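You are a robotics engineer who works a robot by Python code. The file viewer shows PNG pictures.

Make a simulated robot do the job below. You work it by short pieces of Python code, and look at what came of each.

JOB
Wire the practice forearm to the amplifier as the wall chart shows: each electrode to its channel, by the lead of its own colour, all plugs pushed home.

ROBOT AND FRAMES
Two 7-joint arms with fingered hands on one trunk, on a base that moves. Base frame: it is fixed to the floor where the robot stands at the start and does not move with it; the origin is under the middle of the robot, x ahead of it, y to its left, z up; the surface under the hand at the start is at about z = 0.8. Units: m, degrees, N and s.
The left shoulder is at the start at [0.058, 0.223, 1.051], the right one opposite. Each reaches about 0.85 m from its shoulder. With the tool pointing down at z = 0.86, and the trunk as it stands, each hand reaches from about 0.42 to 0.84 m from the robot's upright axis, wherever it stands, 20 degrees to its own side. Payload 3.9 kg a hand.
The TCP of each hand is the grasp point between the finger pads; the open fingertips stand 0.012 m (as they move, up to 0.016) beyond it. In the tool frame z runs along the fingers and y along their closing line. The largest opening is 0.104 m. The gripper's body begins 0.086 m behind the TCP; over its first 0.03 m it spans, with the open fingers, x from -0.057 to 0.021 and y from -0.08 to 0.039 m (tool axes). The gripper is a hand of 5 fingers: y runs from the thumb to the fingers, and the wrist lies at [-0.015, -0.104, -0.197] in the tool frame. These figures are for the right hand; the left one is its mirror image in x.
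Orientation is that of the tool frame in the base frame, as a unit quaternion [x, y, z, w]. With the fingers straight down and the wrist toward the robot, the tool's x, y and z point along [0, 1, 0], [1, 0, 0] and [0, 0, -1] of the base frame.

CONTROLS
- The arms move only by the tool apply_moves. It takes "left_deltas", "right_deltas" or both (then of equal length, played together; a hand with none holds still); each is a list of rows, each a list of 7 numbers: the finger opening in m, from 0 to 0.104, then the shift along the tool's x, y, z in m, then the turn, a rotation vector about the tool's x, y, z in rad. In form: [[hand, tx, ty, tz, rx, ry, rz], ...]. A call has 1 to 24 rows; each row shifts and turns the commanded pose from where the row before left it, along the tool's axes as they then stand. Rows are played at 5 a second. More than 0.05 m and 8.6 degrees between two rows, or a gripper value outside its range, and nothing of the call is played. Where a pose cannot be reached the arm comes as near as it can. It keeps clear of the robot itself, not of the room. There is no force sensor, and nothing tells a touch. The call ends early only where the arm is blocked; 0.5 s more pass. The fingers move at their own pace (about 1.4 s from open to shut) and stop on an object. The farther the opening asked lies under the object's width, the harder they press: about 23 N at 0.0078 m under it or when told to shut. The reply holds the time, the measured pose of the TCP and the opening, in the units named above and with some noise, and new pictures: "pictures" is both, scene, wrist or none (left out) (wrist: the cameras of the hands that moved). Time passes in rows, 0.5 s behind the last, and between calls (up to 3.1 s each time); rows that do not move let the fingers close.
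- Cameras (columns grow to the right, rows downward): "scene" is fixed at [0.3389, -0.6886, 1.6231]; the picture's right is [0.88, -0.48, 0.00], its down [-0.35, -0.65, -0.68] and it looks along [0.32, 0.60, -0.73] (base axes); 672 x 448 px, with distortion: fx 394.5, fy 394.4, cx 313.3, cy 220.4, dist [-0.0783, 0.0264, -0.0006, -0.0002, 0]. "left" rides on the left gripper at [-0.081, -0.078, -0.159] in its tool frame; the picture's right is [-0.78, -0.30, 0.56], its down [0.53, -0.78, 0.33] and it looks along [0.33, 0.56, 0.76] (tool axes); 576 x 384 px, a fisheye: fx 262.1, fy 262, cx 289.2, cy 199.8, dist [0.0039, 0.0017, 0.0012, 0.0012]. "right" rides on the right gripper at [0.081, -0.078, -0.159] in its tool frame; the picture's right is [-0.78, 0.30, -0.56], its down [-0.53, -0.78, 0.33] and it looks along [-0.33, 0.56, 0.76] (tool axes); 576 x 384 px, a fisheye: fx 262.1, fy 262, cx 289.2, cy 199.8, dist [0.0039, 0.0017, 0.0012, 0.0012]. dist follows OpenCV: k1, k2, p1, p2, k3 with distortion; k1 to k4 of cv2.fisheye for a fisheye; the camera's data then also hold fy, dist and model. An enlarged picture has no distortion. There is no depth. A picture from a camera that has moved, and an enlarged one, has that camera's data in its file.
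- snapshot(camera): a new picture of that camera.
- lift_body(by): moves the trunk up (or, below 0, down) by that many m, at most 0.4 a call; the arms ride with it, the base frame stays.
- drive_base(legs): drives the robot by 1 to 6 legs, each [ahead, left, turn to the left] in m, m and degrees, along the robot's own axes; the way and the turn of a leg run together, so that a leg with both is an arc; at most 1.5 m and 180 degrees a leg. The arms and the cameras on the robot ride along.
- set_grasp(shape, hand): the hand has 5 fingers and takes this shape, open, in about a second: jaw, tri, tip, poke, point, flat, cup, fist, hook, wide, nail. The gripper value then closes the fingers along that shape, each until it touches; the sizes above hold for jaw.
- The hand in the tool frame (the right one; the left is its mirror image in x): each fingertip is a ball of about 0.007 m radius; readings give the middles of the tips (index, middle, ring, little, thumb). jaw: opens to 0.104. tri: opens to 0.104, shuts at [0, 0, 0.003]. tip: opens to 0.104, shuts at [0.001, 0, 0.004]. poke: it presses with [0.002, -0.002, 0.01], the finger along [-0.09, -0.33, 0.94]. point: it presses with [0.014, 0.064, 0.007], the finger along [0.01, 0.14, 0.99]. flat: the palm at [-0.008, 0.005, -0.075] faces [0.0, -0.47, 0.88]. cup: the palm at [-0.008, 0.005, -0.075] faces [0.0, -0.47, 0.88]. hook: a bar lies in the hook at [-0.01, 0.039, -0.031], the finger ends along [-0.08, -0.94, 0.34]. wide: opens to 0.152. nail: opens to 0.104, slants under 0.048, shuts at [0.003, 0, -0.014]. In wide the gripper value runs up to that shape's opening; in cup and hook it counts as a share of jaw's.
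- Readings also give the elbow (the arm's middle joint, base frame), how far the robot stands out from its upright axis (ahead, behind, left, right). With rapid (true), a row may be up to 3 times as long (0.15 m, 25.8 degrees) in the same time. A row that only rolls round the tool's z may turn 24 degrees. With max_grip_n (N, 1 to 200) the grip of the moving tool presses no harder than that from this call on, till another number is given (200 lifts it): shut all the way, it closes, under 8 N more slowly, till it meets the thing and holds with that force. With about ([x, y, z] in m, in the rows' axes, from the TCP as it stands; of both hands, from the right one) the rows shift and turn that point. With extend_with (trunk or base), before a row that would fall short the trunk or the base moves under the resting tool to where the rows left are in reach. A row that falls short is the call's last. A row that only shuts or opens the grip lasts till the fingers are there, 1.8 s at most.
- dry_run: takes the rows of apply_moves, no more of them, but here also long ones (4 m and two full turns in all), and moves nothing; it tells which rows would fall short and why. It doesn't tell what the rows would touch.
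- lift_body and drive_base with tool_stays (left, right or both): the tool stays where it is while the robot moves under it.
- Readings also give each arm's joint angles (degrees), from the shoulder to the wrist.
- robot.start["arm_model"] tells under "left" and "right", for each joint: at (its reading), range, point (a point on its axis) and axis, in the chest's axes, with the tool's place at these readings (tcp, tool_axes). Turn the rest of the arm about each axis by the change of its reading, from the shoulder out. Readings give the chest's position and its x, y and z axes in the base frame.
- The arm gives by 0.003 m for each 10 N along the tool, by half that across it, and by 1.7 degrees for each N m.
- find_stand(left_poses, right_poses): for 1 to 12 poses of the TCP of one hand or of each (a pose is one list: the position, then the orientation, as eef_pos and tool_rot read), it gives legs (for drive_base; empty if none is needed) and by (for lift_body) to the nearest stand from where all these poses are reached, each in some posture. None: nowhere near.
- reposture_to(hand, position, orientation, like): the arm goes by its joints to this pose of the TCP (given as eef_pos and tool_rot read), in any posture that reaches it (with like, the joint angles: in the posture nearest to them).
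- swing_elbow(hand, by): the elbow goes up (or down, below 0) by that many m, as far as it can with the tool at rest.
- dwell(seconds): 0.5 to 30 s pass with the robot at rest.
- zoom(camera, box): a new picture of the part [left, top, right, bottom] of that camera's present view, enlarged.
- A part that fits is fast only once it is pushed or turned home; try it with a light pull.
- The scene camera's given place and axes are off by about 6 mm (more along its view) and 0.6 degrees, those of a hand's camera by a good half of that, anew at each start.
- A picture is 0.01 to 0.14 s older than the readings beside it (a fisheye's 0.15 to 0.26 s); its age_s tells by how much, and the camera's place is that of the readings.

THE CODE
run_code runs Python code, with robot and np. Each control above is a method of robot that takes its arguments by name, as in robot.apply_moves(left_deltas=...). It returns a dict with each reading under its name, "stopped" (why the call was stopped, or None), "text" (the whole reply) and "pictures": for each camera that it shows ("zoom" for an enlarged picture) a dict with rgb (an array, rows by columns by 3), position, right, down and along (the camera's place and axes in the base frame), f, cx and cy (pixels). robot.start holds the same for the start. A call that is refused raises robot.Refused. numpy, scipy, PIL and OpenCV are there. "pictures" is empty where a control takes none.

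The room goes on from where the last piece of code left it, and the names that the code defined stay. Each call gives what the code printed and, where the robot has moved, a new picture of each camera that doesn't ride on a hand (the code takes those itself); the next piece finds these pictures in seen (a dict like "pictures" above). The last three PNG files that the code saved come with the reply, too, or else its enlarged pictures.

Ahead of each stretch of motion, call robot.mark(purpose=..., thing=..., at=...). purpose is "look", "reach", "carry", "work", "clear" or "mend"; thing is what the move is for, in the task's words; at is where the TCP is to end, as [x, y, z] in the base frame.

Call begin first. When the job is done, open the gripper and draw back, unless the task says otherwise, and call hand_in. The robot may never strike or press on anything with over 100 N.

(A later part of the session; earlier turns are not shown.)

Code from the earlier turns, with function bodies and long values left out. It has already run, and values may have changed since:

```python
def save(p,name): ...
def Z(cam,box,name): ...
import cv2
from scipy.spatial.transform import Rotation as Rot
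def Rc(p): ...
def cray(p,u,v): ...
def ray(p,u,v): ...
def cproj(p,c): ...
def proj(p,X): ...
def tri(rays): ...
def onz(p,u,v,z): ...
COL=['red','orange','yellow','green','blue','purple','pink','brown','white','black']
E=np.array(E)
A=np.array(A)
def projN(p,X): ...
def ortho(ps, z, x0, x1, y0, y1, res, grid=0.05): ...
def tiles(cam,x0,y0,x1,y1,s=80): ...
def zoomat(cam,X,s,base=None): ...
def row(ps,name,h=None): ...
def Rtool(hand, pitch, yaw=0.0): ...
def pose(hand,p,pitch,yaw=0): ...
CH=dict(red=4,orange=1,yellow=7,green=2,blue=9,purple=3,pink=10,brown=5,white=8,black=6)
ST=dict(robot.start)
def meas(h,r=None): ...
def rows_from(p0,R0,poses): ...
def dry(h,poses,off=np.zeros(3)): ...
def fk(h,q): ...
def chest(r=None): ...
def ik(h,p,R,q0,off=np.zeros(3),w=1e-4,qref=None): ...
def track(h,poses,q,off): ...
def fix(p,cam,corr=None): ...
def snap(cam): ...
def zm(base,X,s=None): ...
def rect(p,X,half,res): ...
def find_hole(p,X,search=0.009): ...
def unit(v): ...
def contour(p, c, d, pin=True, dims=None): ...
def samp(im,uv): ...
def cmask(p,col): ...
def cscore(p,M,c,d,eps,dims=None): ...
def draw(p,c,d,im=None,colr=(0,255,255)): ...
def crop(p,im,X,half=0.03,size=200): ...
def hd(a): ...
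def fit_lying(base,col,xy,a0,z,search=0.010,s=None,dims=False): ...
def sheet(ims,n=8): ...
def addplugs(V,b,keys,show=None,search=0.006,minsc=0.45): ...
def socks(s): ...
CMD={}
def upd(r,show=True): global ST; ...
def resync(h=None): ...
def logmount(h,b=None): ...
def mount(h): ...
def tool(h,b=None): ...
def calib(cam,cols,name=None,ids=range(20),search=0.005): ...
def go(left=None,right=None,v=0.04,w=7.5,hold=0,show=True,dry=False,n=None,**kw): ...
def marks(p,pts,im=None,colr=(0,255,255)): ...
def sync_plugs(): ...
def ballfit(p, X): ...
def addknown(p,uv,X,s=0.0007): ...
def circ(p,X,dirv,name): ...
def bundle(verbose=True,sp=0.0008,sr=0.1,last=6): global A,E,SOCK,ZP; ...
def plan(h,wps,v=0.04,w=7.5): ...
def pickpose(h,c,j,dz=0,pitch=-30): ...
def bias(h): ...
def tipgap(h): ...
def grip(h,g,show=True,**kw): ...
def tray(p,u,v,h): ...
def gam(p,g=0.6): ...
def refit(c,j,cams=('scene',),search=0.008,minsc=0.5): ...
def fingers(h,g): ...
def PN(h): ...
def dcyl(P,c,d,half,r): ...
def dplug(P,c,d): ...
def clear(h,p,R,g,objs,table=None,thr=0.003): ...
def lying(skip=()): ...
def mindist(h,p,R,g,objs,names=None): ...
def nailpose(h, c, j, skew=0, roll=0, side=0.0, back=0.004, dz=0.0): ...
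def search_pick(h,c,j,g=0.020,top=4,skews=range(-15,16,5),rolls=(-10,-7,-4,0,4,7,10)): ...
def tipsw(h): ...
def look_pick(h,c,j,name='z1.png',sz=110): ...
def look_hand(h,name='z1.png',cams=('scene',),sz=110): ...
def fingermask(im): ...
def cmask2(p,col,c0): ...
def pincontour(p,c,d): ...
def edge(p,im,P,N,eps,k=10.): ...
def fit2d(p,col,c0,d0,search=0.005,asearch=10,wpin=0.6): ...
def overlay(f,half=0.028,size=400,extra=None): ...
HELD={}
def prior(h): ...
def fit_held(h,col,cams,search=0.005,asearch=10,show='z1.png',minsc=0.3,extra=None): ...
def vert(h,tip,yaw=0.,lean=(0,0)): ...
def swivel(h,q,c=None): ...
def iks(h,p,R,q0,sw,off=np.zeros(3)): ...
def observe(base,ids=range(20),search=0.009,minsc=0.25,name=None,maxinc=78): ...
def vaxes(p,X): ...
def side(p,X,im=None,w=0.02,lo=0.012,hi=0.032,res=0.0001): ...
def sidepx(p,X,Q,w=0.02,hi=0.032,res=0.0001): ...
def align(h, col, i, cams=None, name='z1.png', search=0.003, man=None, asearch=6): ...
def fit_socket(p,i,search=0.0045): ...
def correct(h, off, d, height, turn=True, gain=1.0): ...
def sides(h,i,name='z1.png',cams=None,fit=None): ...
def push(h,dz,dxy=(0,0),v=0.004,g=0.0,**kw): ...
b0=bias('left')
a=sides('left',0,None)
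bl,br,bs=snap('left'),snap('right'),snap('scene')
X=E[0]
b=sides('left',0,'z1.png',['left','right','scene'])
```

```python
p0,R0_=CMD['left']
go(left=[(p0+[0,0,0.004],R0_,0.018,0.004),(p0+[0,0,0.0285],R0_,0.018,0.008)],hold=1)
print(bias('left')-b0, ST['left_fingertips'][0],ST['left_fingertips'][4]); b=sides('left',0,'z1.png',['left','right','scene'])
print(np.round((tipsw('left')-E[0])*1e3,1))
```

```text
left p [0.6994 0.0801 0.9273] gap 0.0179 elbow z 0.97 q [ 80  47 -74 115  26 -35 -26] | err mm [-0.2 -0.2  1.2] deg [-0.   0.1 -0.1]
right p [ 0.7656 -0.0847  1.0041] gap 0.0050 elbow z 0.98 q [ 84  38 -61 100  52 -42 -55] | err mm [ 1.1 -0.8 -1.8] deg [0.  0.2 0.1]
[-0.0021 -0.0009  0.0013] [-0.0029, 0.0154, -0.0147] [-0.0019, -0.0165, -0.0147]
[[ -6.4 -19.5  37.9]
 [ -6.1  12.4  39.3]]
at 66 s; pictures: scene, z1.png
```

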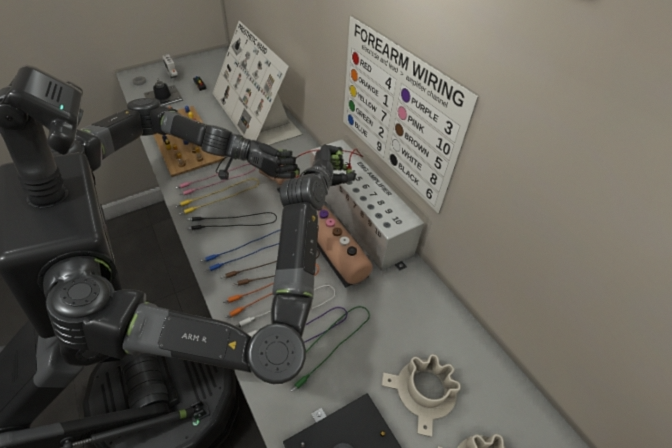

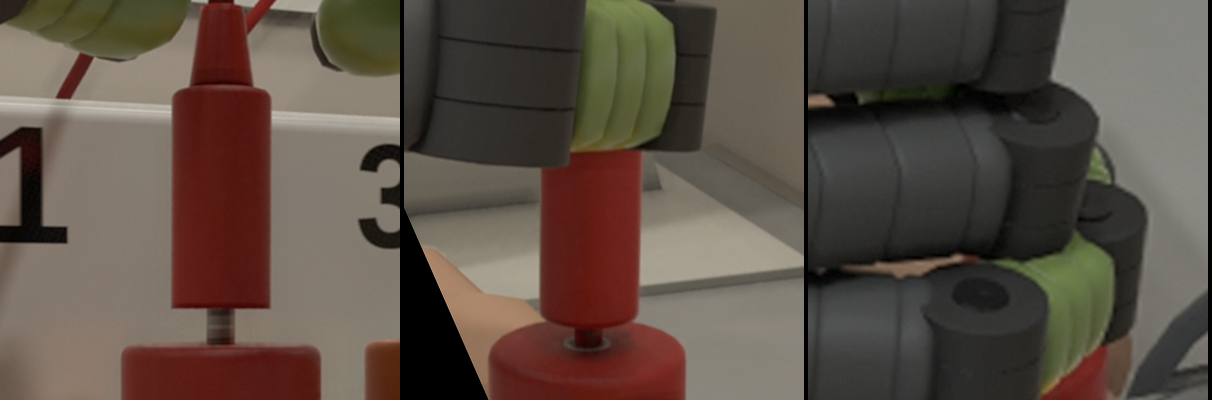

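```python
p0,R0_=CMD['left']
go(left=[(p0+[0.004,0.0005,-0.002],R0_,0.0)],n=1,hold=2,max_grip_n=20)
b1=bias('left'); print(ST['left_fingertips'][0],ST['left_fingertips'][4]); a=sides('left',0,None)
push('left',0.010,v=0.003); print(bias('left')-b1, ST['left_fingertips'][0],ST['left_fingertips'][4]); b=sides('left',0,None); row(a+b,'z1.png')
```

```text
left p [0.7018 0.0796 0.9254] gap 0.0018 elbow z 0.97 q [ 80  47 -74 114  26 -34 -26] | err mm [-1.8 -1.2  1.3] deg [-0.  -0.1 -0.1]
right p [ 0.7655 -0.0847  1.0042] gap 0.0050 elbow z 0.98 q [ 84  38 -61 100  52 -42 -55] | err mm [ 1.  -0.8 -1.7] deg [0.  0.2 0.1]
[-0.0042, 0.0048, -0.0137] [-0.0029, -0.0108, -0.0163]
left p [0.7032 0.0792 0.9216] gap 0.0002 elbow z 0.97 q [ 78  46 -74 114  24 -34 -26] | err mm [-0.4 -1.6  7.5] deg [-0.3 -0.5 -0.2]
right p [ 0.7653 -0.0848  1.004 ] gap 0.0050 elbow z 0.98 q [ 84  38 -61 100  52 -42 -55] | err mm [ 0.8 -0.9 -1.9] deg [0.  0.2 0.1]
[-0.0001 -0.0018  0.005 ] [-0.0042, 0.0048, -0.0137] [-0.0019, -0.0101, -0.0159]
at 68 s; pictures: scene, z1.png
```

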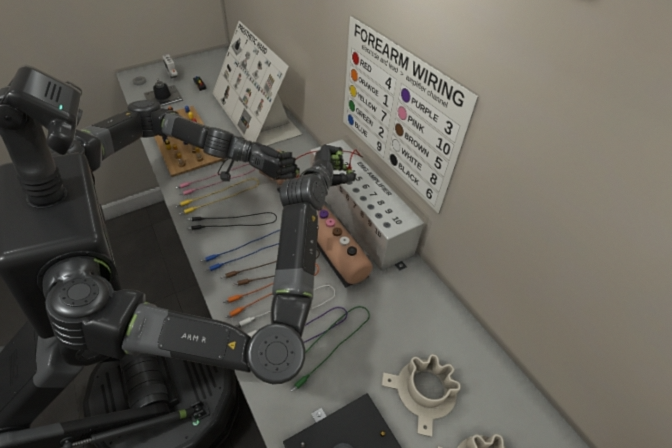

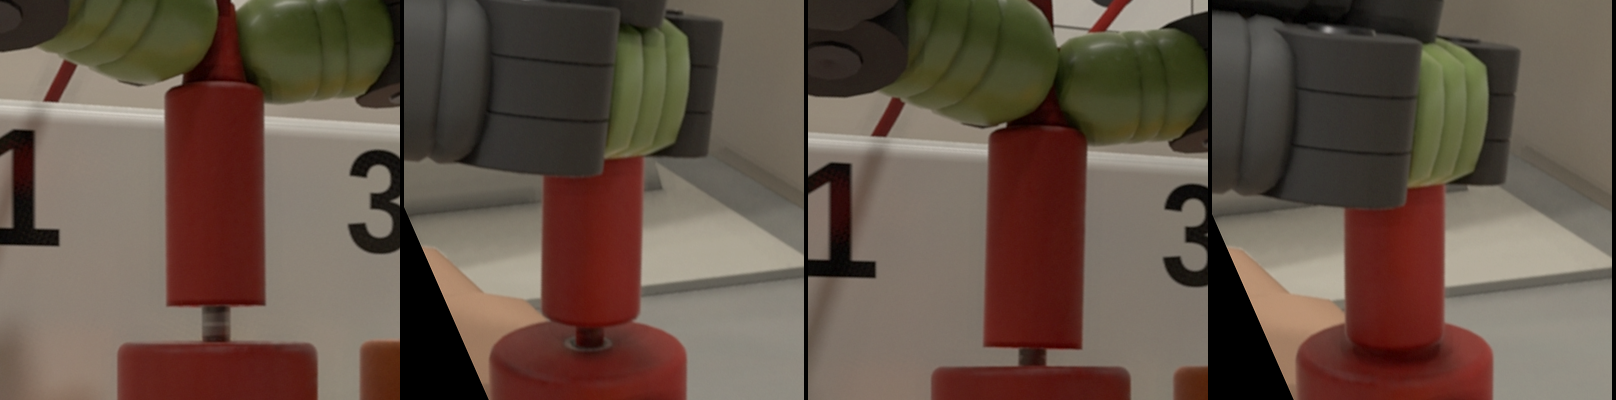

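```python
def seated(h,col,i,cams=None,name='z1.png',gap0=0.003):
    X=np.vstack([E,A])[i]; o='left' if h=='right' else 'right'; ims=[];Nn=[];gaps=[]
    for cam in cams or [h,o]:
        bb=snap(cam); dist=np.linalg.norm(X-bb['position']); z=zm(bb,X+[0,0,0.014],max(30 if cam=='scene' else 50,int(bb['f']*0.065/dist)))
        v,r,u=vaxes(z,X); im=side(z,X,w=0.024,lo=0.008,hi=0.04,res=0.0001)
        M=cmask({'rgb':side(z,X,np.asarray(z['rgb']).astype(np.uint8),w=0.024,lo=0.008,hi=0.04,res=0.0001)},col) if col not in('white','black') else None
        G=cv2.GaussianBlur(im.astype(np.float32),(0,0),1.2); gx=np.linalg.norm(G[:,2:]-G[:,:-2],axis=2); gx=np.pad(gx,((0,0),(1,1))); gx=np.tanh(gx/15)
        ys=np.arange(200,330,4); best=max((np.mean(samp(gx,np.c_[x0+(ys-330)*t-58,ys])+samp(gx,np.c_[x0+(ys-330)*t+58,ys]))/2,x0,t) for x0 in np.arange(190,290,1.) for t in np.arange(-0.1,0.1001,0.005))
        s,x0,t=best; lean=-np.degrees(t)*np.sqrt(1-v[2]**2)
        for y in ys[::3]:
            for e in (-58,58): cv2.circle(im,(int(x0+(y-330)*t+e),int(y)),1,(0,255,255),-1)
        print('  %s: top leans right by %.1f deg (score %.2f); right = %s'%(cam,lean,s,np.round(r[:2],2))); Nn.append((r[:2],lean)); ims.append(im)
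    L=np.linalg.lstsq(np.array([n[0] for n in Nn]),np.array([n[1] for n in Nn]),rcond=None)[0]; print('top leans toward x,y deg',np.round(L,1))
    if name: row(ims,name)
    return L
L=seated('left','red',0); print(ST['time'],robot.dry_run(left_deltas=[[0.0,0,0,0,0,0,0]])['text'])
```

```text
left: top leans right by 1.7 deg (score 0.99); right = [-0.43 -0.9 ]
  right: top leans right by -0.0 deg (score 0.72); right = [ 0.94 -0.35]
top leans toward x,y deg [-0.6 -1.6]
67.8 every row is in reach
left fingertips at the last pose, as now bent (base frame): [[0.688, 0.075, 0.916], [0.649, 0.083, 0.94], [0.648, 0.086, 0.959], [0.646, 0.086, 0.971], [0.686, 0.09, 0.918]]
at 68 s; pictures: scene, z1.png
```

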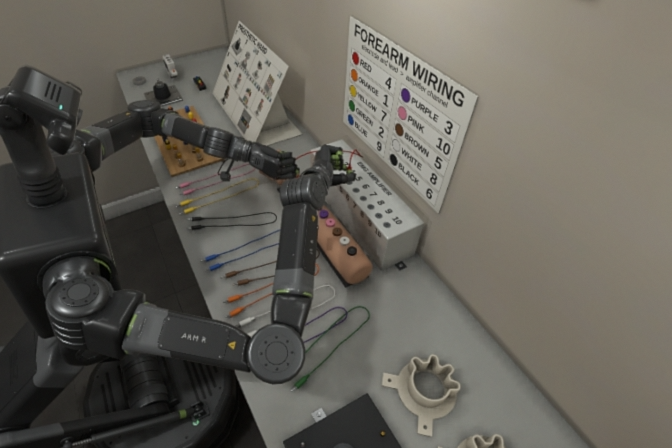

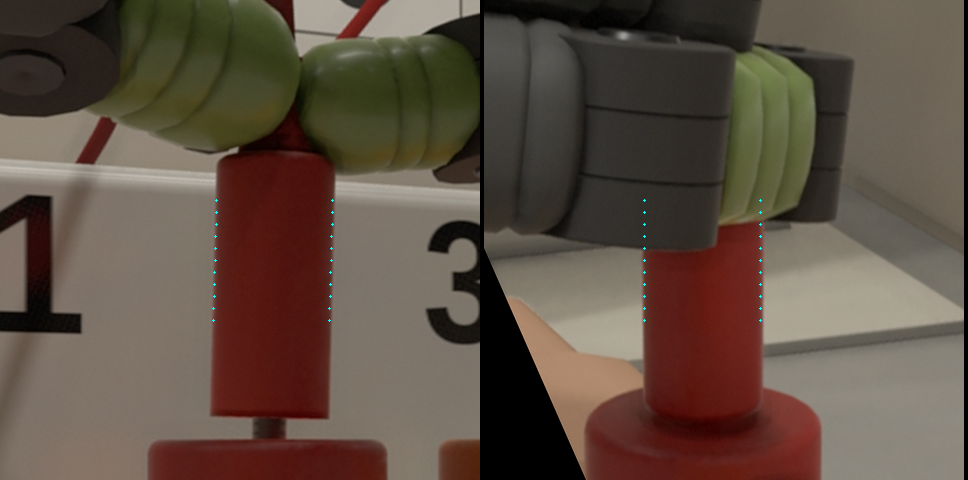

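```python
push('left',0.001,(0.0007,0.0022),v=0.001); print(bias('left')-b1, ST['left_fingertips'][0],ST['left_fingertips'][4]); L=seated('left','red',0)
```

```text
left p [0.7031 0.0789 0.9212] gap 0.0001 elbow z 0.97 q [ 78  47 -74 114  24 -33 -26] | err mm [-1.2 -4.1  8.1] deg [-0.4 -0.5 -0.2]
right p [ 0.7634 -0.0852  1.0045] gap 0.0050 elbow z 0.98 q [ 84  38 -61 100  52 -42 -55] | err mm [-1.1 -1.3 -1.4] deg [0.  0.2 0.1]
[-0.001  -0.0021  0.0063] [-0.0042, 0.0048, -0.0137] [-0.0019, -0.0101, -0.0159]
  left: top leans right by 0.6 deg (score 0.98); right = [-0.44 -0.9 ]
  right: top leans right by -0.0 deg (score 0.68); right = [ 0.94 -0.35]
top leans toward x,y deg [-0.2 -0.5]
at 69 s; pictures: scene, z1.png
```

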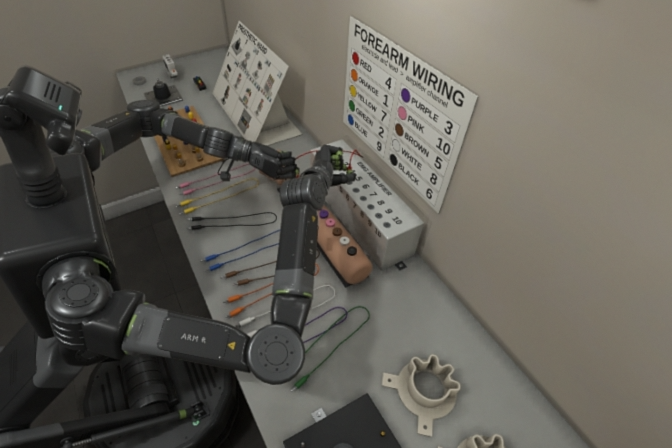

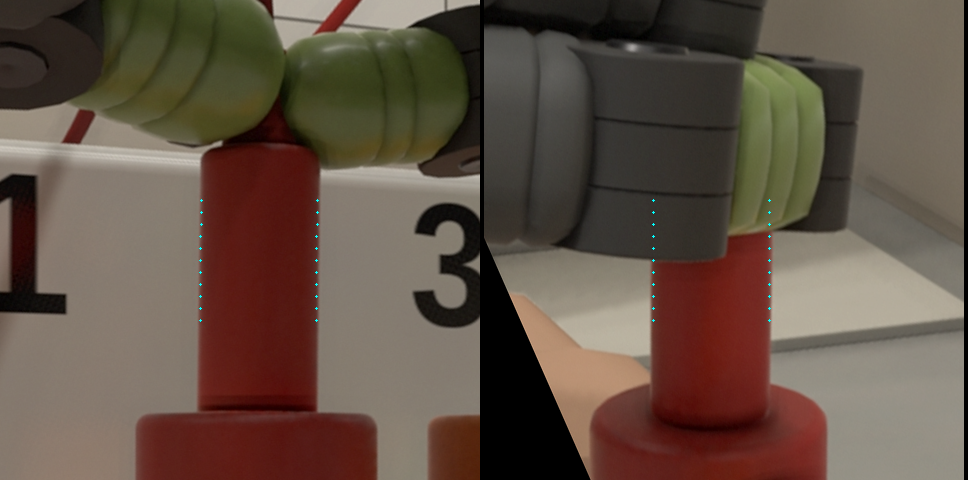

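```python
robot.mark(purpose='work',thing='light pull on the red plug in the red electrode',at=list(CMD['left'][0]+[0,0,0.011]))
push('left',-0.011,(-0.0005,-0.001),v=0.004,max_grip_n=3); print(bias('left')-b1, ST['left_fingertips'][0],ST['left_fingertips'][4]); L=seated('left','red',0)
```

```text
left p [0.7022 0.0825 0.9246] gap 0.0001 elbow z 0.97 q [ 79  47 -74 115  26 -34 -26] | err mm [-1.6  0.5  0.5] deg [-0.1 -0.2  0.1]
right p [ 0.7659 -0.0839  1.0062] gap 0.0051 elbow z 0.98 q [ 84  38 -61 100  52 -42 -55] | err mm [ 1.4 -0.   0.3] deg [0.  0.2 0.1]
[-0.0001 -0.0006 -0.0008] [-0.0044, 0.0063, -0.013] [-0.0028, -0.0096, -0.0153]
  left: top leans right by -2.0 deg (score 0.99); right = [-0.44 -0.9 ]
  right: top leans right by -0.0 deg (score 0.88); right = [ 0.94 -0.35]
top leans toward x,y deg [0.7 1.9]
at 70 s; pictures: scene, z1.png
```

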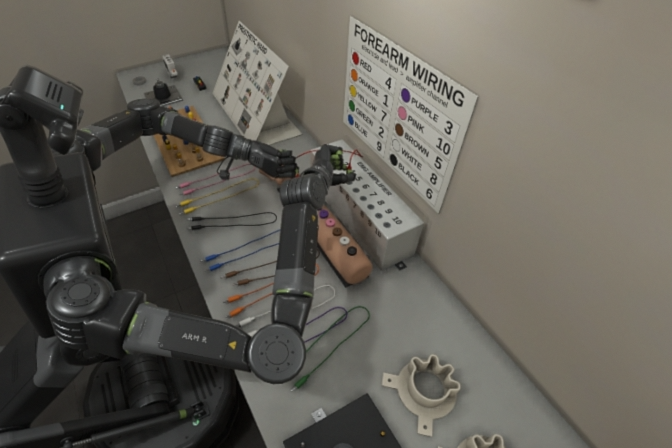

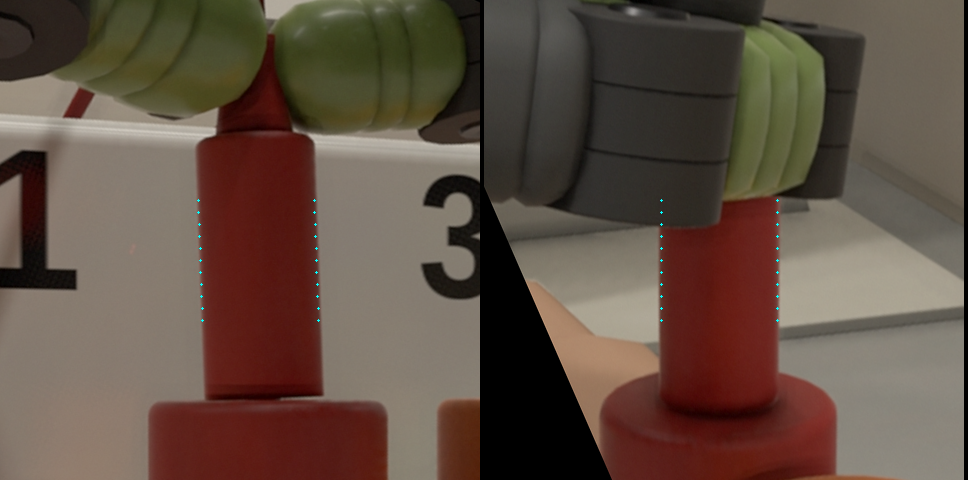

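```python
def atpinch(h,X,pitch=72,yaw=0):
    R=Rtool(h,pitch,yaw); return np.array(X)-R@PN(h),R
robot.mark(purpose='clear',thing='red plug in the red electrode',at=[0.68,0.15,1.01])
grip('left',0.02)
robot.mark(purpose='carry',thing='red lead, plug to channel 4',at=list(vert('right',A[3])[0]))
p0,R0_=CMD['left']; pv,Rv=atpinch('left',[0.66,0.15,1.0],72,-5)
wl=[(p0+[-0.03,0,0.004],R0_,0.02,0.015),(pv,Rv,0.02)]
pr,Rr=vert('right',A[3]+[0,0,0.008]); p1,R1=CMD['right']
wr=[(p1+[0.004,0.005,-0.002],R1,0,0.003),(pr+[0,-0.005,0.02],Rr,0),(pr,Rr,0,0.015)]
go(left=wl,right=wr,dry=True); go(left=wl,right=wr,v=0.03)
fs=fit_held('right','red',['left'],show=None)
off_,d_=align('right','red',13); row([snap('left'),snap('right')],'z2.png')
```

```text
left grip 0.02 reads 0.0201 tips 0.0208 [-0.0026, 0.0175, -0.0134] [-0.0032, -0.0175, -0.0152] t 71.3
7 rows; ['every row is in reach']
left p [0.6722 0.1494 0.9978] gap 0.0202 elbow z 1.05 q [ 97  63 -82 119  59 -23 -45] | err mm [-2.8  0.7  0.1] deg [ 0.  -0.1 -0.1]
right p [ 0.7926 -0.0155  0.9675] gap 0.0051 elbow z 0.96 q [ 82  26 -63  90  42 -40 -52] | err mm [ 0.   1.4 -1.2] deg [-0.1  0.2  0.2]
right centre [ 6.5 -1.1 -8.5] alpha 17.0 skew 2.5 miss mm [0.0, 0.1] scores [1.18, 1.07]
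  right: tip right of hole -0.40 mm, up 9.6 mm; socket shift [-0.9 -1.7]
  left: tip right of hole -1.50 mm, up 9.3 mm; socket shift [ 2.3 -1.1]
right tip-hole mm [1.15 1.   9.37] lean deg [-1.3 -1.4] miss [0.1, 0.1] model tip [-1.7  0.6  8. ]
at 74 s; pictures: scene, z1.png, z2.png
```

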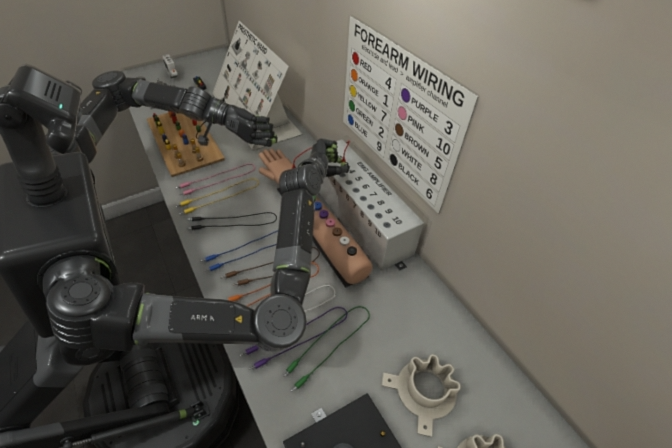

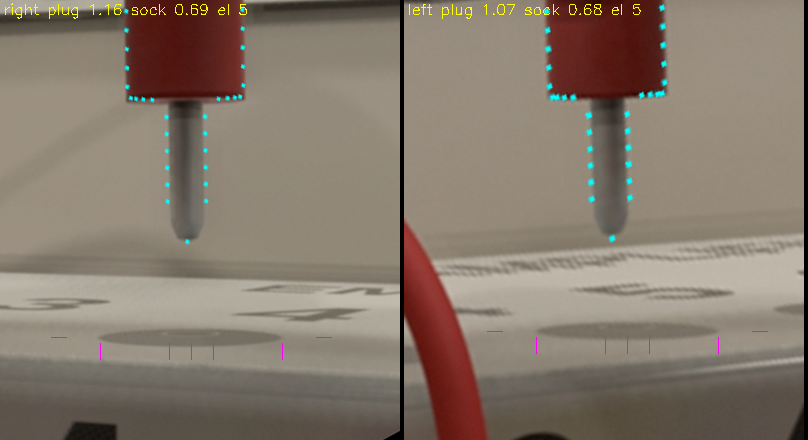

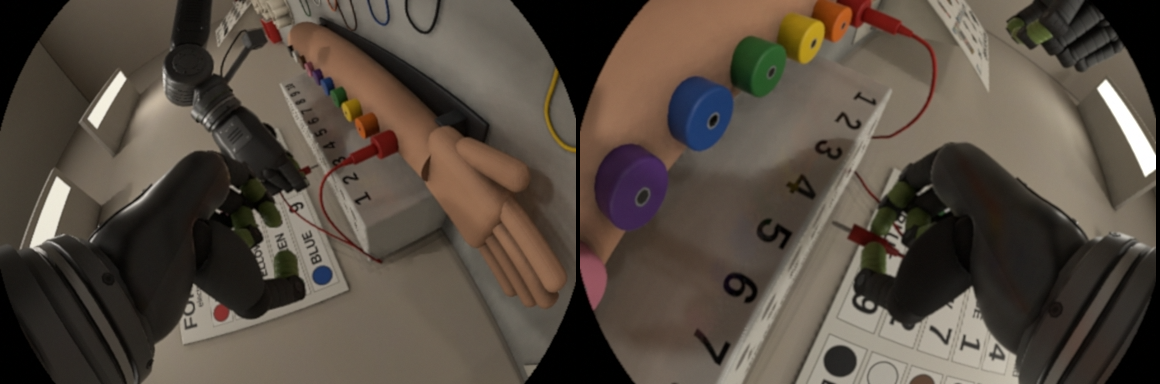

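```python
p,R=correct('right',off_,d_,0.002,gain=0.8)
go(right=[(p,R,0)],v=0.005)
off_,d_=align('right','red',13); row([gam(zm(snap('scene'),[0.78,0.03,0.95],100),.8)],'z2.png')
```

```text
left p [0.6721 0.1497 0.9982] gap 0.0202 elbow z 1.05 q [ 97  63 -83 119  59 -23 -45] | err mm [-2.9  1.   0.5] deg [ 0.  -0.2  0.1]
right p [ 0.7904 -0.0175  0.9611] gap 0.0051 elbow z 0.95 q [ 79  27 -62  91  40 -38 -51] | err mm [-0.5  1.  -0.4] deg [0.  0.  0.3]
  right: tip right of hole 0.60 mm, up 4.6 mm; socket shift [-0.7 -3.3]
  left: tip right of hole 0.10 mm, up 4.8 mm; socket shift [ 2.5 -1.3]
right tip-hole mm [ 0.33 -0.51  4.63] lean deg [-0.7 -0.6] miss [0.1, 0.2] model tip [-2.8 -1.3  1.2]
at 75 s; pictures: scene, z1.png, z2.png
```

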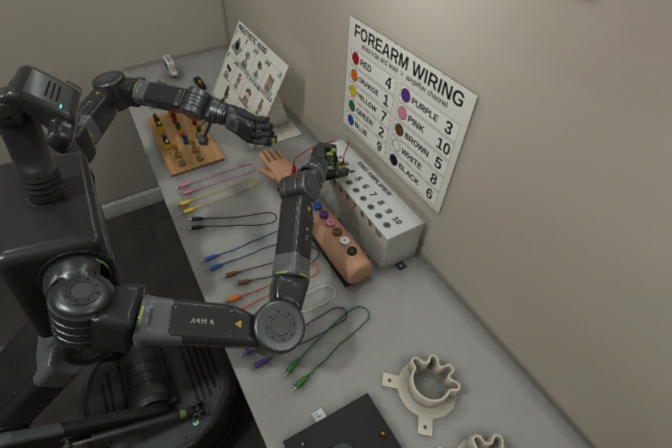

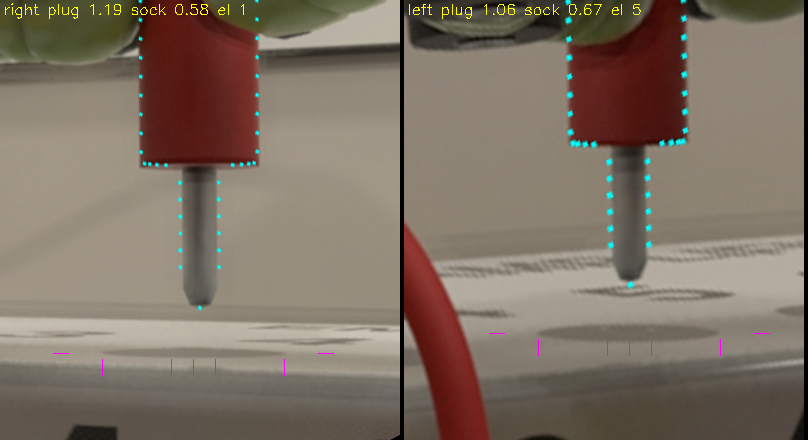

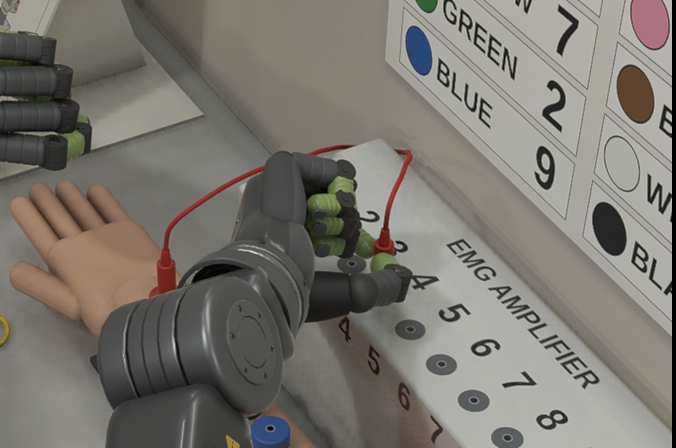

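```python
robot.mark(purpose='work',thing='red plug into channel 4',at=list(CMD['right'][0]-[0,0,0.02]))
b0=bias('right'); push('right',0.010,(-0.0003,0.0005)); print(bias('right')-b0, ST['right_fingertips'][0],ST['right_fingertips'][4]); a=sides('right',13,'z1.png')
```

```text
left p [0.6718 0.1499 0.9983] gap 0.0202 elbow z 1.05 q [ 97  63 -83 119  59 -23 -45] | err mm [-3.2  1.2  0.6] deg [ 0.  -0.2  0.1]
right p [ 0.7907 -0.0167  0.9537] gap 0.0051 elbow z 0.95 q [ 78  27 -62  91  39 -37 -50] | err mm [0.1 1.3 2.2] deg [ 0.  -0.1  0.3]
[0.0011 0.0021 0.0017] [0.0041, 0.0094, -0.0127] [0.0037, -0.0127, -0.0156]
at 76 s; pictures: scene, z1.png
```

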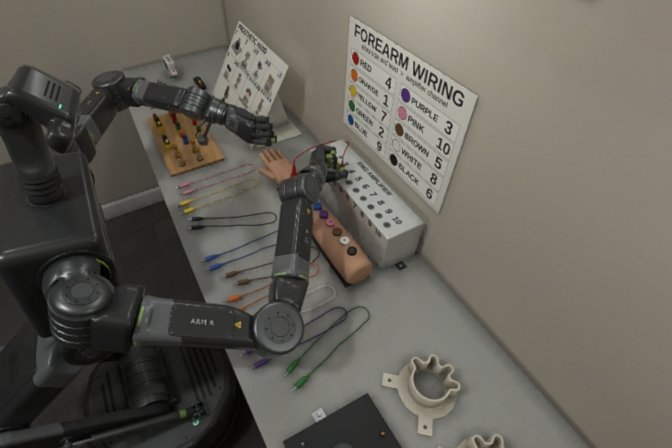

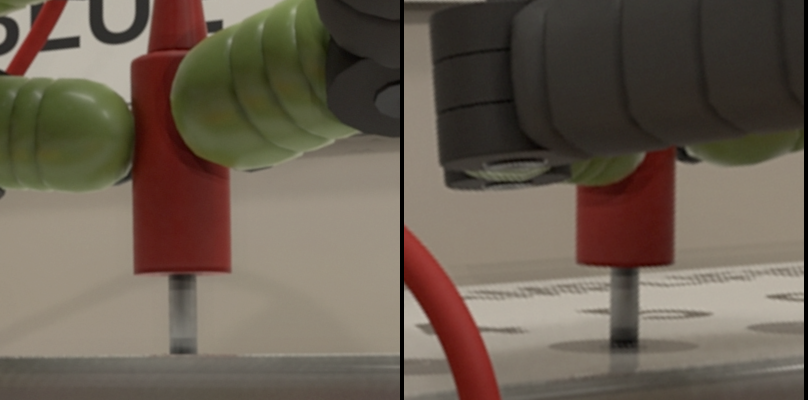

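```python
def seated(h,col,i,cams=None,name='z1.png',rows=(4,14),gap=0.):
    X=np.vstack([E,A])[i]; o='left' if h=='right' else 'right'; ims=[];Nn=[]
    for cam in cams or [h,o]:
        bb=snap(cam); dist=np.linalg.norm(X-bb['position']); z=zm(bb,X+[0,0,0.014],max(30 if cam=='scene' else 50,int(bb['f']*0.065/dist)))
        v,r,u=vaxes(z,X); im=side(z,X,w=0.02,lo=0.008,hi=0.036,res=0.0001)
        G=cv2.GaussianBlur(im.astype(np.float32),(0,0),1.2); gx=np.linalg.norm(G[:,2:]-G[:,:-2],axis=2); gx=np.pad(gx,((0,0),(1,1))); gx=np.tanh(gx/20).astype(np.float32)
        y1=int(360-gap*1e4-rows[0]*10); ys=np.arange(int(360-gap*1e4-rows[1]*10),y1,3)
        s,x0,t,wd=max((np.mean(samp(gx,np.c_[x0+(ys-y1)*t-wd,ys])+samp(gx,np.c_[x0+(ys-y1)*t+wd,ys]))/2,x0,t,wd) for x0 in np.arange(150,250,1.) for t in np.arange(-0.1,0.1001,0.005) for wd in (57,58,59))
        lean=-np.degrees(t)*np.sqrt(1-v[2]**2)
        for y in ys[::4]:
            for e in (-wd,wd): cv2.circle(im,(int(x0+(y-y1)*t+e),int(y)),1,(0,255,255),-1)
        cv2.putText(im,'%s lean %.1f (%.2f)'%(cam,lean,s),(3,14),0,0.5,(255,255,0),1); Nn.append((r[:2],lean)); ims.append(im)
    L=np.linalg.lstsq(np.array([n[0] for n in Nn]),np.array([n[1] for n in Nn]),rcond=None)[0]; print('top leans toward x,y deg',np.round(L,1))
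    if name: row(ims,name)
    return L,ims
grip('right',0.0,max_grip_n=200); L,a=seated('right','red',13,name=None,gap=0.009,rows=(1,11))
push('right',0.007,(0.0005,0),v=0.003,show=False); print(bias('right')-b0, ST['right_fingertips'][0],ST['right_fingertips'][4]); L,b=seated('right','red',13,name=None,gap=0.005,rows=(1,11)); row(a+b,'z1.png')
```

```text
right grip 0.0 reads 0.0042 tips 0.006 [0.004, 0.0074, -0.013] [0.0037, -0.0127, -0.0156] t 76.3
top leans toward x,y deg [-2.   0.7]
[-0.      0.0008  0.0041] [0.004, 0.0074, -0.013] [0.002, -0.0131, -0.0137]
top leans toward x,y deg [-0.7  0.6]
at 77 s; pictures: scene, z1.png
```

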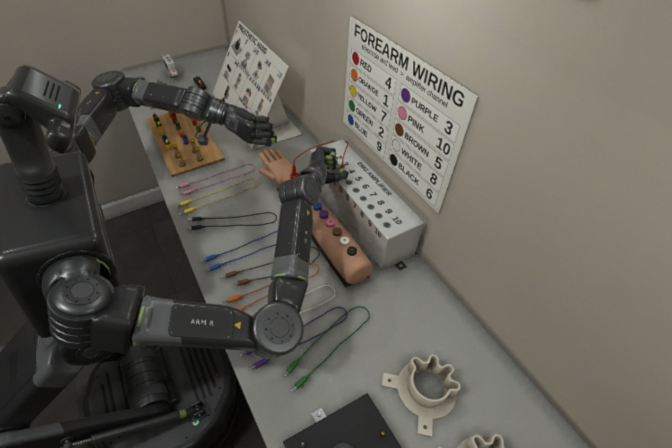

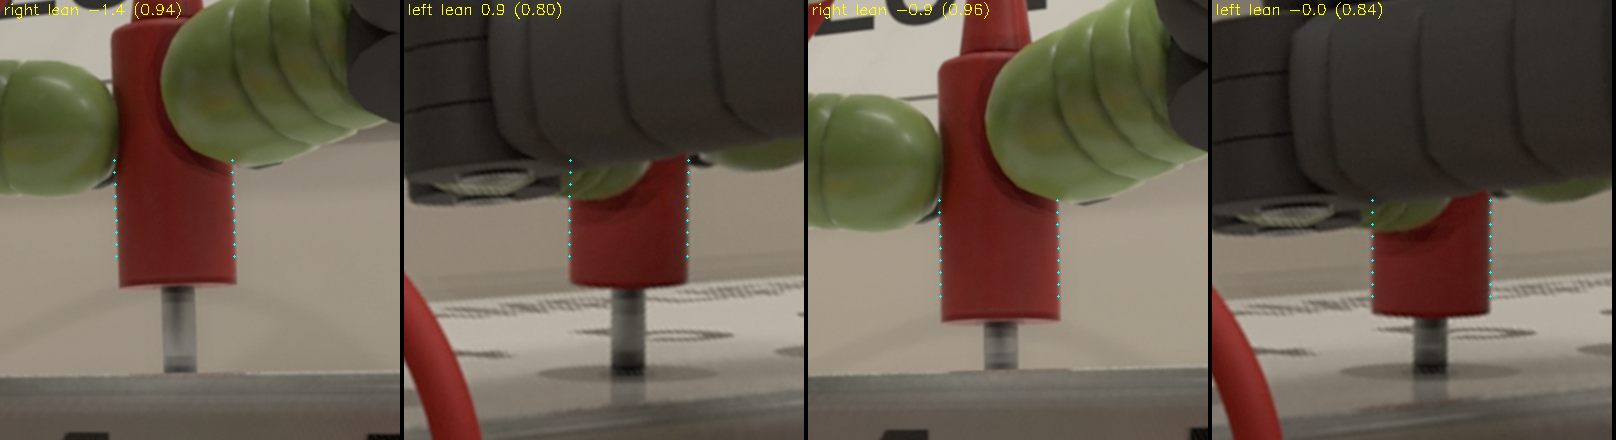

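```python
push('right',0.007,(0.0007,-0.0005),v=0.003); print(bias('right')-b0, ST['right_fingertips'][0],ST['right_fingertips'][4]); L,b=seated('right','red',13,gap=0.002,rows=(1,10))
```

```text
left p [0.6736 0.1482 0.9988] gap 0.0202 elbow z 1.04 q [ 97  63 -83 119  59 -23 -45] | err mm [-1.4 -0.5  1.1] deg [ 0.  -0.2  0.1]
right p [ 0.7917 -0.0172  0.9436] gap 0.0037 elbow z 0.94 q [ 77  26 -63  90  38 -36 -50] | err mm [-0.1  1.3  6.1] deg [ 0.2 -0.2  0.2]
[0.0007 0.0011 0.0064] [0.004, 0.0074, -0.013] [0.002, -0.0131, -0.0137]
top leans toward x,y deg [0. 0.]
at 78 s; pictures: scene, z1.png
```

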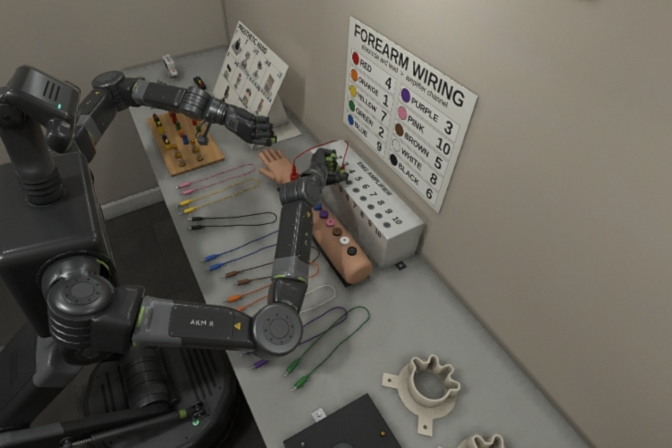

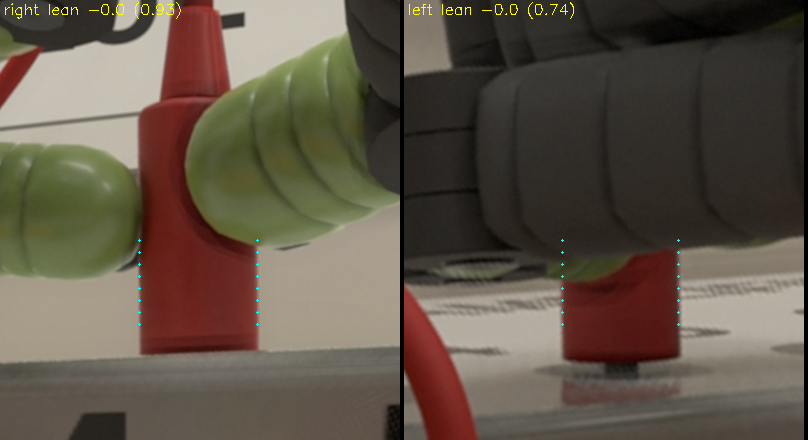

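```python
push('right',0.003,v=0.003); print(bias('right')-b0, ST['right_fingertips'][0],ST['right_fingertips'][4]); L,b=seated('right','red',13,gap=0.002,rows=(1,10))
```

```text
left p [0.6716 0.1498 0.9984] gap 0.0202 elbow z 1.04 q [ 97  63 -83 119  59 -23 -45] | err mm [-3.4  1.1  0.7] deg [ 0.  -0.2  0.1]
right p [ 0.7909 -0.0172  0.9426] gap 0.0034 elbow z 0.94 q [ 77  26 -62  90  37 -35 -50] | err mm [-0.9  1.3  8.1] deg [ 0.3 -0.5  0.2]
[-0.0005  0.0015  0.0069] [0.004, 0.0074, -0.013] [0.0014, -0.0127, -0.0136]
top leans toward x,y deg [ 4.5 -0.7]
at 79 s; pictures: scene, z1.png
```

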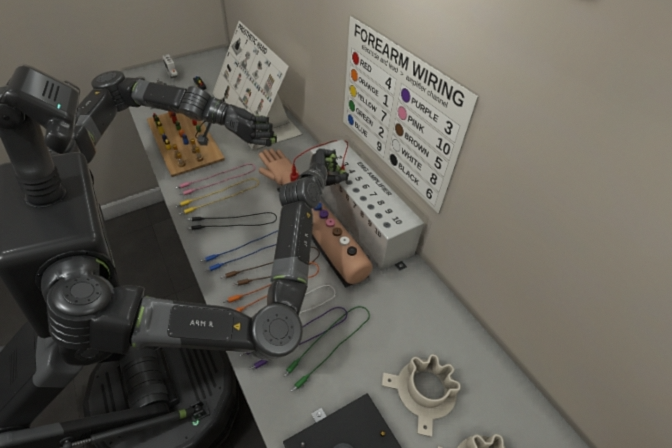

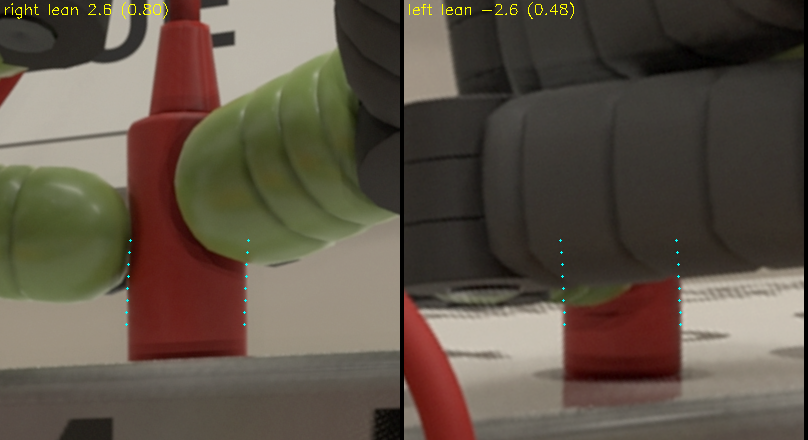

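```python
robot.mark(purpose='work',thing='light pull on the red plug in channel 4',at=list(CMD['right'][0]+[0,0,0.011]))
push('right',-0.012,(-0.0008,0),v=0.004,max_grip_n=3); print(bias('right')-b0, ST['right_fingertips'][0],ST['right_fingertips'][4]); sides('right',13)
row([gam(zm(snap('scene'),[0.78,0.03,0.95],100),.8),gam(zm(snap('left'),[0.78,0.04,0.95],170),.8)],'z2.png')
```

```text
left p [0.6729 0.1497 0.9989] gap 0.0202 elbow z 1.04 q [ 98  63 -82 119  59 -23 -45] | err mm [-2.1  1.   1.2] deg [ 0.  -0.2  0.1]
right p [ 0.7913 -0.0174  0.9442] gap 0.0038 elbow z 0.94 q [ 77  27 -62  91  38 -36 -50] | err mm [ 0.3  1.1 -2.3] deg [0.1 0.1 0.2]
[-0.0003 -0.0015 -0.0019] [0.0034, 0.0095, -0.0124] [0.005, -0.0136, -0.0147]
at 80 s; pictures: scene, z1.png, z2.png
```

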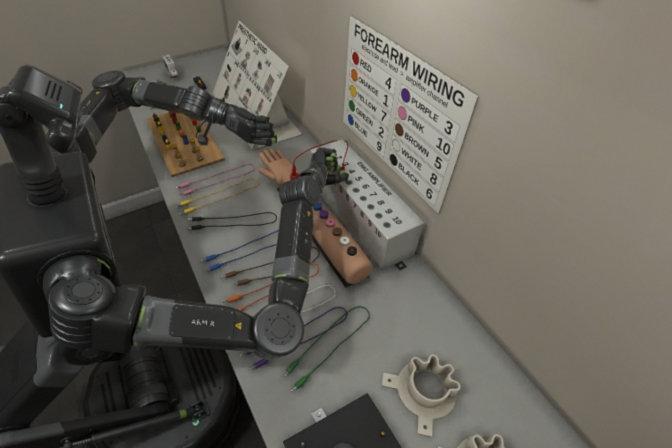

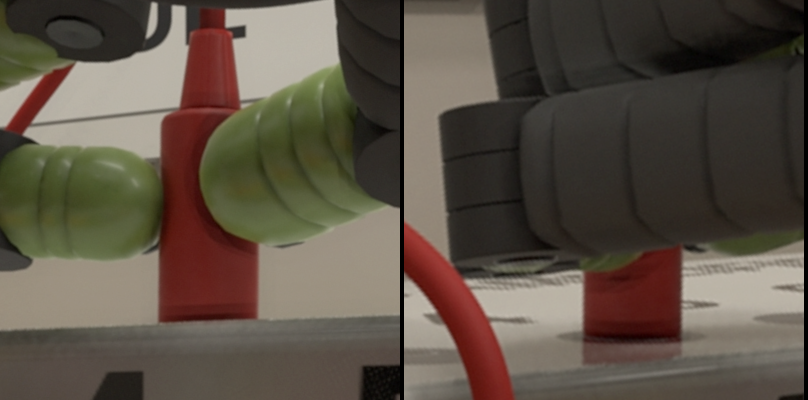

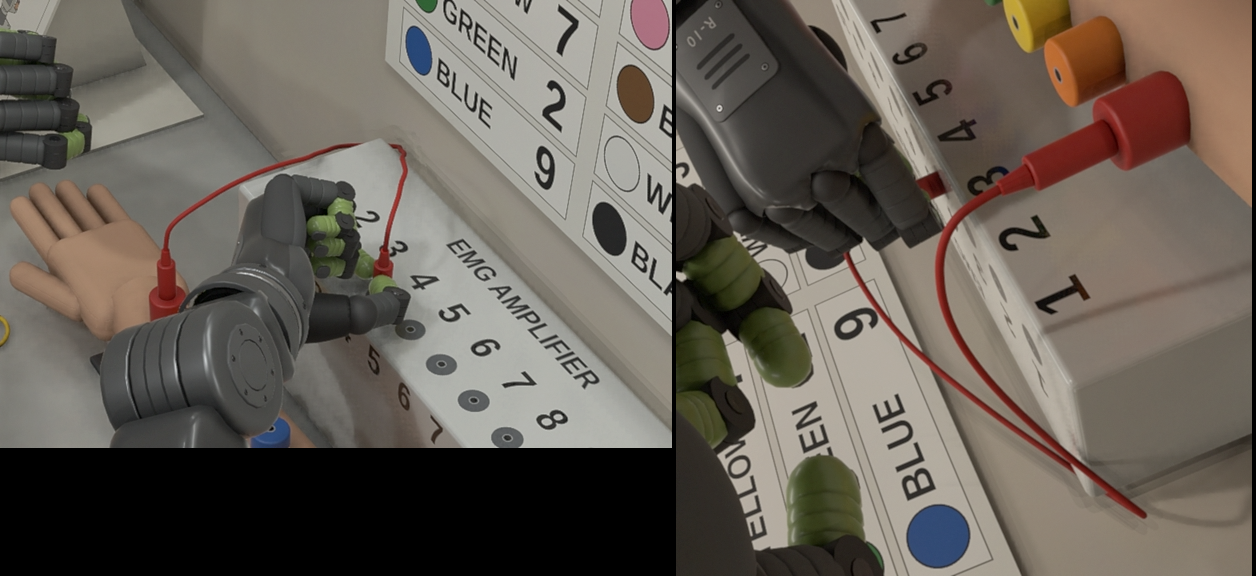

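```python
import itertools
DONE={('red',0),('red',1)}; FILLED={0,13}
rest=[c for c in COL if c!='red']; res=[]
LEFT={'pink','yellow','black'}; RIGHT={'white','purple','green'}
for perm in itertools.permutations(rest):
    pos={c:k for k,c in enumerate(perm)}
    if pos['orange']>pos['brown'] or pos['purple']>pos['green']: continue
    el={1};am={4};bt=0;cr=0;side_=0;mv=0
    for c in perm:
        e=COL.index(c)+1;a=CH[c]
        bt+=(e-1 in el and e+1 in el)+(a-1 in am and a+1 in am); cr+=(a in el)+0.3*((a-1 in el)+(a+1 in el)); el.add(e);am.add(a)
        s=1 if c in RIGHT else 0 if c in LEFT else side_
        mv+=s!=side_; side_=s
    tight=0.7*(pos['white']<pos['orange'] and pos['white']<pos['purple'])+0.7*(pos['orange']<pos['white'])+0.7*(pos['purple']<pos['white'])+0.5*(pos['yellow']<pos['black'] and pos['yellow']<pos['pink'])
    res.append((round(bt+cr+0.7*mv+tight,2),bt,round(cr,1),mv,tight,perm))
res.sort()
for r in res[:14]: print(r)
```

```text
(10.7, 3, 5.1, 2, 1.2, ('blue', 'purple', 'green', 'white', 'orange', 'yellow', 'brown', 'pink', 'black'))
(10.7, 3, 5.1, 2, 1.2, ('blue', 'purple', 'green', 'white', 'orange', 'yellow', 'pink', 'black', 'brown'))
(10.7, 3, 5.1, 2, 1.2, ('blue', 'purple', 'green', 'white', 'orange', 'yellow', 'pink', 'brown', 'black'))
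(10.7, 3, 5.1, 2, 1.2, ('blue', 'purple', 'green', 'white', 'yellow', 'orange', 'brown', 'pink', 'black'))
(10.7, 3, 5.1, 2, 1.2, ('blue', 'purple', 'green', 'white', 'yellow', 'orange', 'pink', 'black', 'brown'))
(10.7, 3, 5.1, 2, 1.2, ('blue', 'purple', 'green', 'white', 'yellow', 'orange', 'pink', 'brown', 'black'))
(10.7, 3, 5.1, 2, 1.2, ('blue', 'purple', 'green', 'white', 'yellow', 'pink', 'black', 'orange', 'brown'))
(10.7, 3, 5.1, 2, 1.2, ('blue', 'purple', 'green', 'white', 'yellow', 'pink', 'orange', 'black', 'brown'))
(10.7, 3, 5.1, 2, 1.2, ('blue', 'purple', 'green', 'white', 'yellow', 'pink', 'orange', 'brown', 'black'))
(10.7, 3, 5.1, 2, 1.2, ('blue', 'purple', 'white', 'green', 'orange', 'yellow', 'brown', 'pink', 'black'))
(10.7, 3, 5.1, 2, 1.2, ('blue', 'purple', 'white', 'green', 'orange', 'yellow', 'pink', 'black', 'brown'))
(10.7, 3, 5.1, 2, 1.2, ('blue', 'purple', 'white', 'green', 'orange', 'yellow', 'pink', 'brown', 'black'))
(10.7, 3, 5.1, 2, 1.2, ('blue', 'purple', 'white', 'green', 'yellow', 'orange', 'brown', 'pink', 'black'))
(10.7, 3, 5.1, 2, 1.2, ('blue', 'purple', 'white', 'green', 'yellow', 'orange', 'pink', 'black', 'brown'))
at 80 s; pictures: none, as the robot has not moved
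```

```python
robot.mark(purpose='clear',thing='red plug in channel 4',at=[0.72,-0.03,0.98])
grip('right',0.02,max_grip_n=5); HELD.clear()
robot.mark(purpose='reach',thing='blue lead',at=[0.40,-0.016,0.81])
p1,R1=CMD['right']; pb,Rb=nailpose('left','blue',0,0,8,0.002,0.005); pb2,Rb2=nailpose('right','blue',1,0,-5,0,0.005)
wr=[(p1+[-0.035,0,0.012],R1,0.02,0.015),(np.array([0.66,-0.06,1.01]),Rtool('right',58,0),0.02),(np.array([0.54,-0.10,0.97]),Rtool('right',20,0),0.02),(np.array([0.45,-0.11,0.90]),Rb2,0.02)]
wl=[(np.array([0.56,0.14,0.97]),Rtool('left',30,0),0.018),(pb+[0.015,0.095,0.075],Rb,0.018)]
go(left=wl,right=wr,dry=True); go(left=wl,right=wr,w=7)
r=upd(robot.drive_base(legs=[[0,-0.09,0]]),False); print(r['robot x, y, heading'],r['stopped'])
def rebase():
    for h in ('left','right'):
        p,R=tool(h); p2,R2=meas(h); CMD[h]=((p+p2)/2,Rot.from_matrix([R,R2]).mean().as_matrix())
rebase(); upd(r)
row([gam(zm(snap('scene'),[0.76,0.0,0.93],110),.8)],'z2.png')
```

```text
right grip 0.02 reads 0.0205 tips 0.0223 [0.0025, 0.018, -0.0123] [0.0032, -0.0186, -0.0134] t 81.8
18 rows; ['every row is in reach']
left p [0.4088 0.0783 0.8738] gap 0.0190 elbow z 1.04 q [ 96  55 -88 123 124 -57 -28] | err mm [-1.8 -0.9  2.1] deg [ 0.1 -0.3 -0. ]
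right p [ 0.451  -0.1098  0.9016] gap 0.0194 elbow z 0.98 q [ 80  44 -56 113 111 -89 -14] | err mm [1.  0.2 1.6] deg [-0. -0.  0.]
[0.0908, -0.0898, -0.1] None
left p [ 0.4092 -0.0129  0.8725] gap 0.0190 elbow z 1.04 q [ 96  55 -88 123 124 -57 -28] | err mm [0.4 0.3 0.5] deg [-0.1  0.   0. ]
right p [ 0.45   -0.2021  0.9029] gap 0.0194 elbow z 0.98 q [ 80  44 -56 113 111 -89 -14] | err mm [-0.4  0.2  0.9] deg [ 0.   0.1 -0. ]
at 88 s; pictures: scene, z2.png
```

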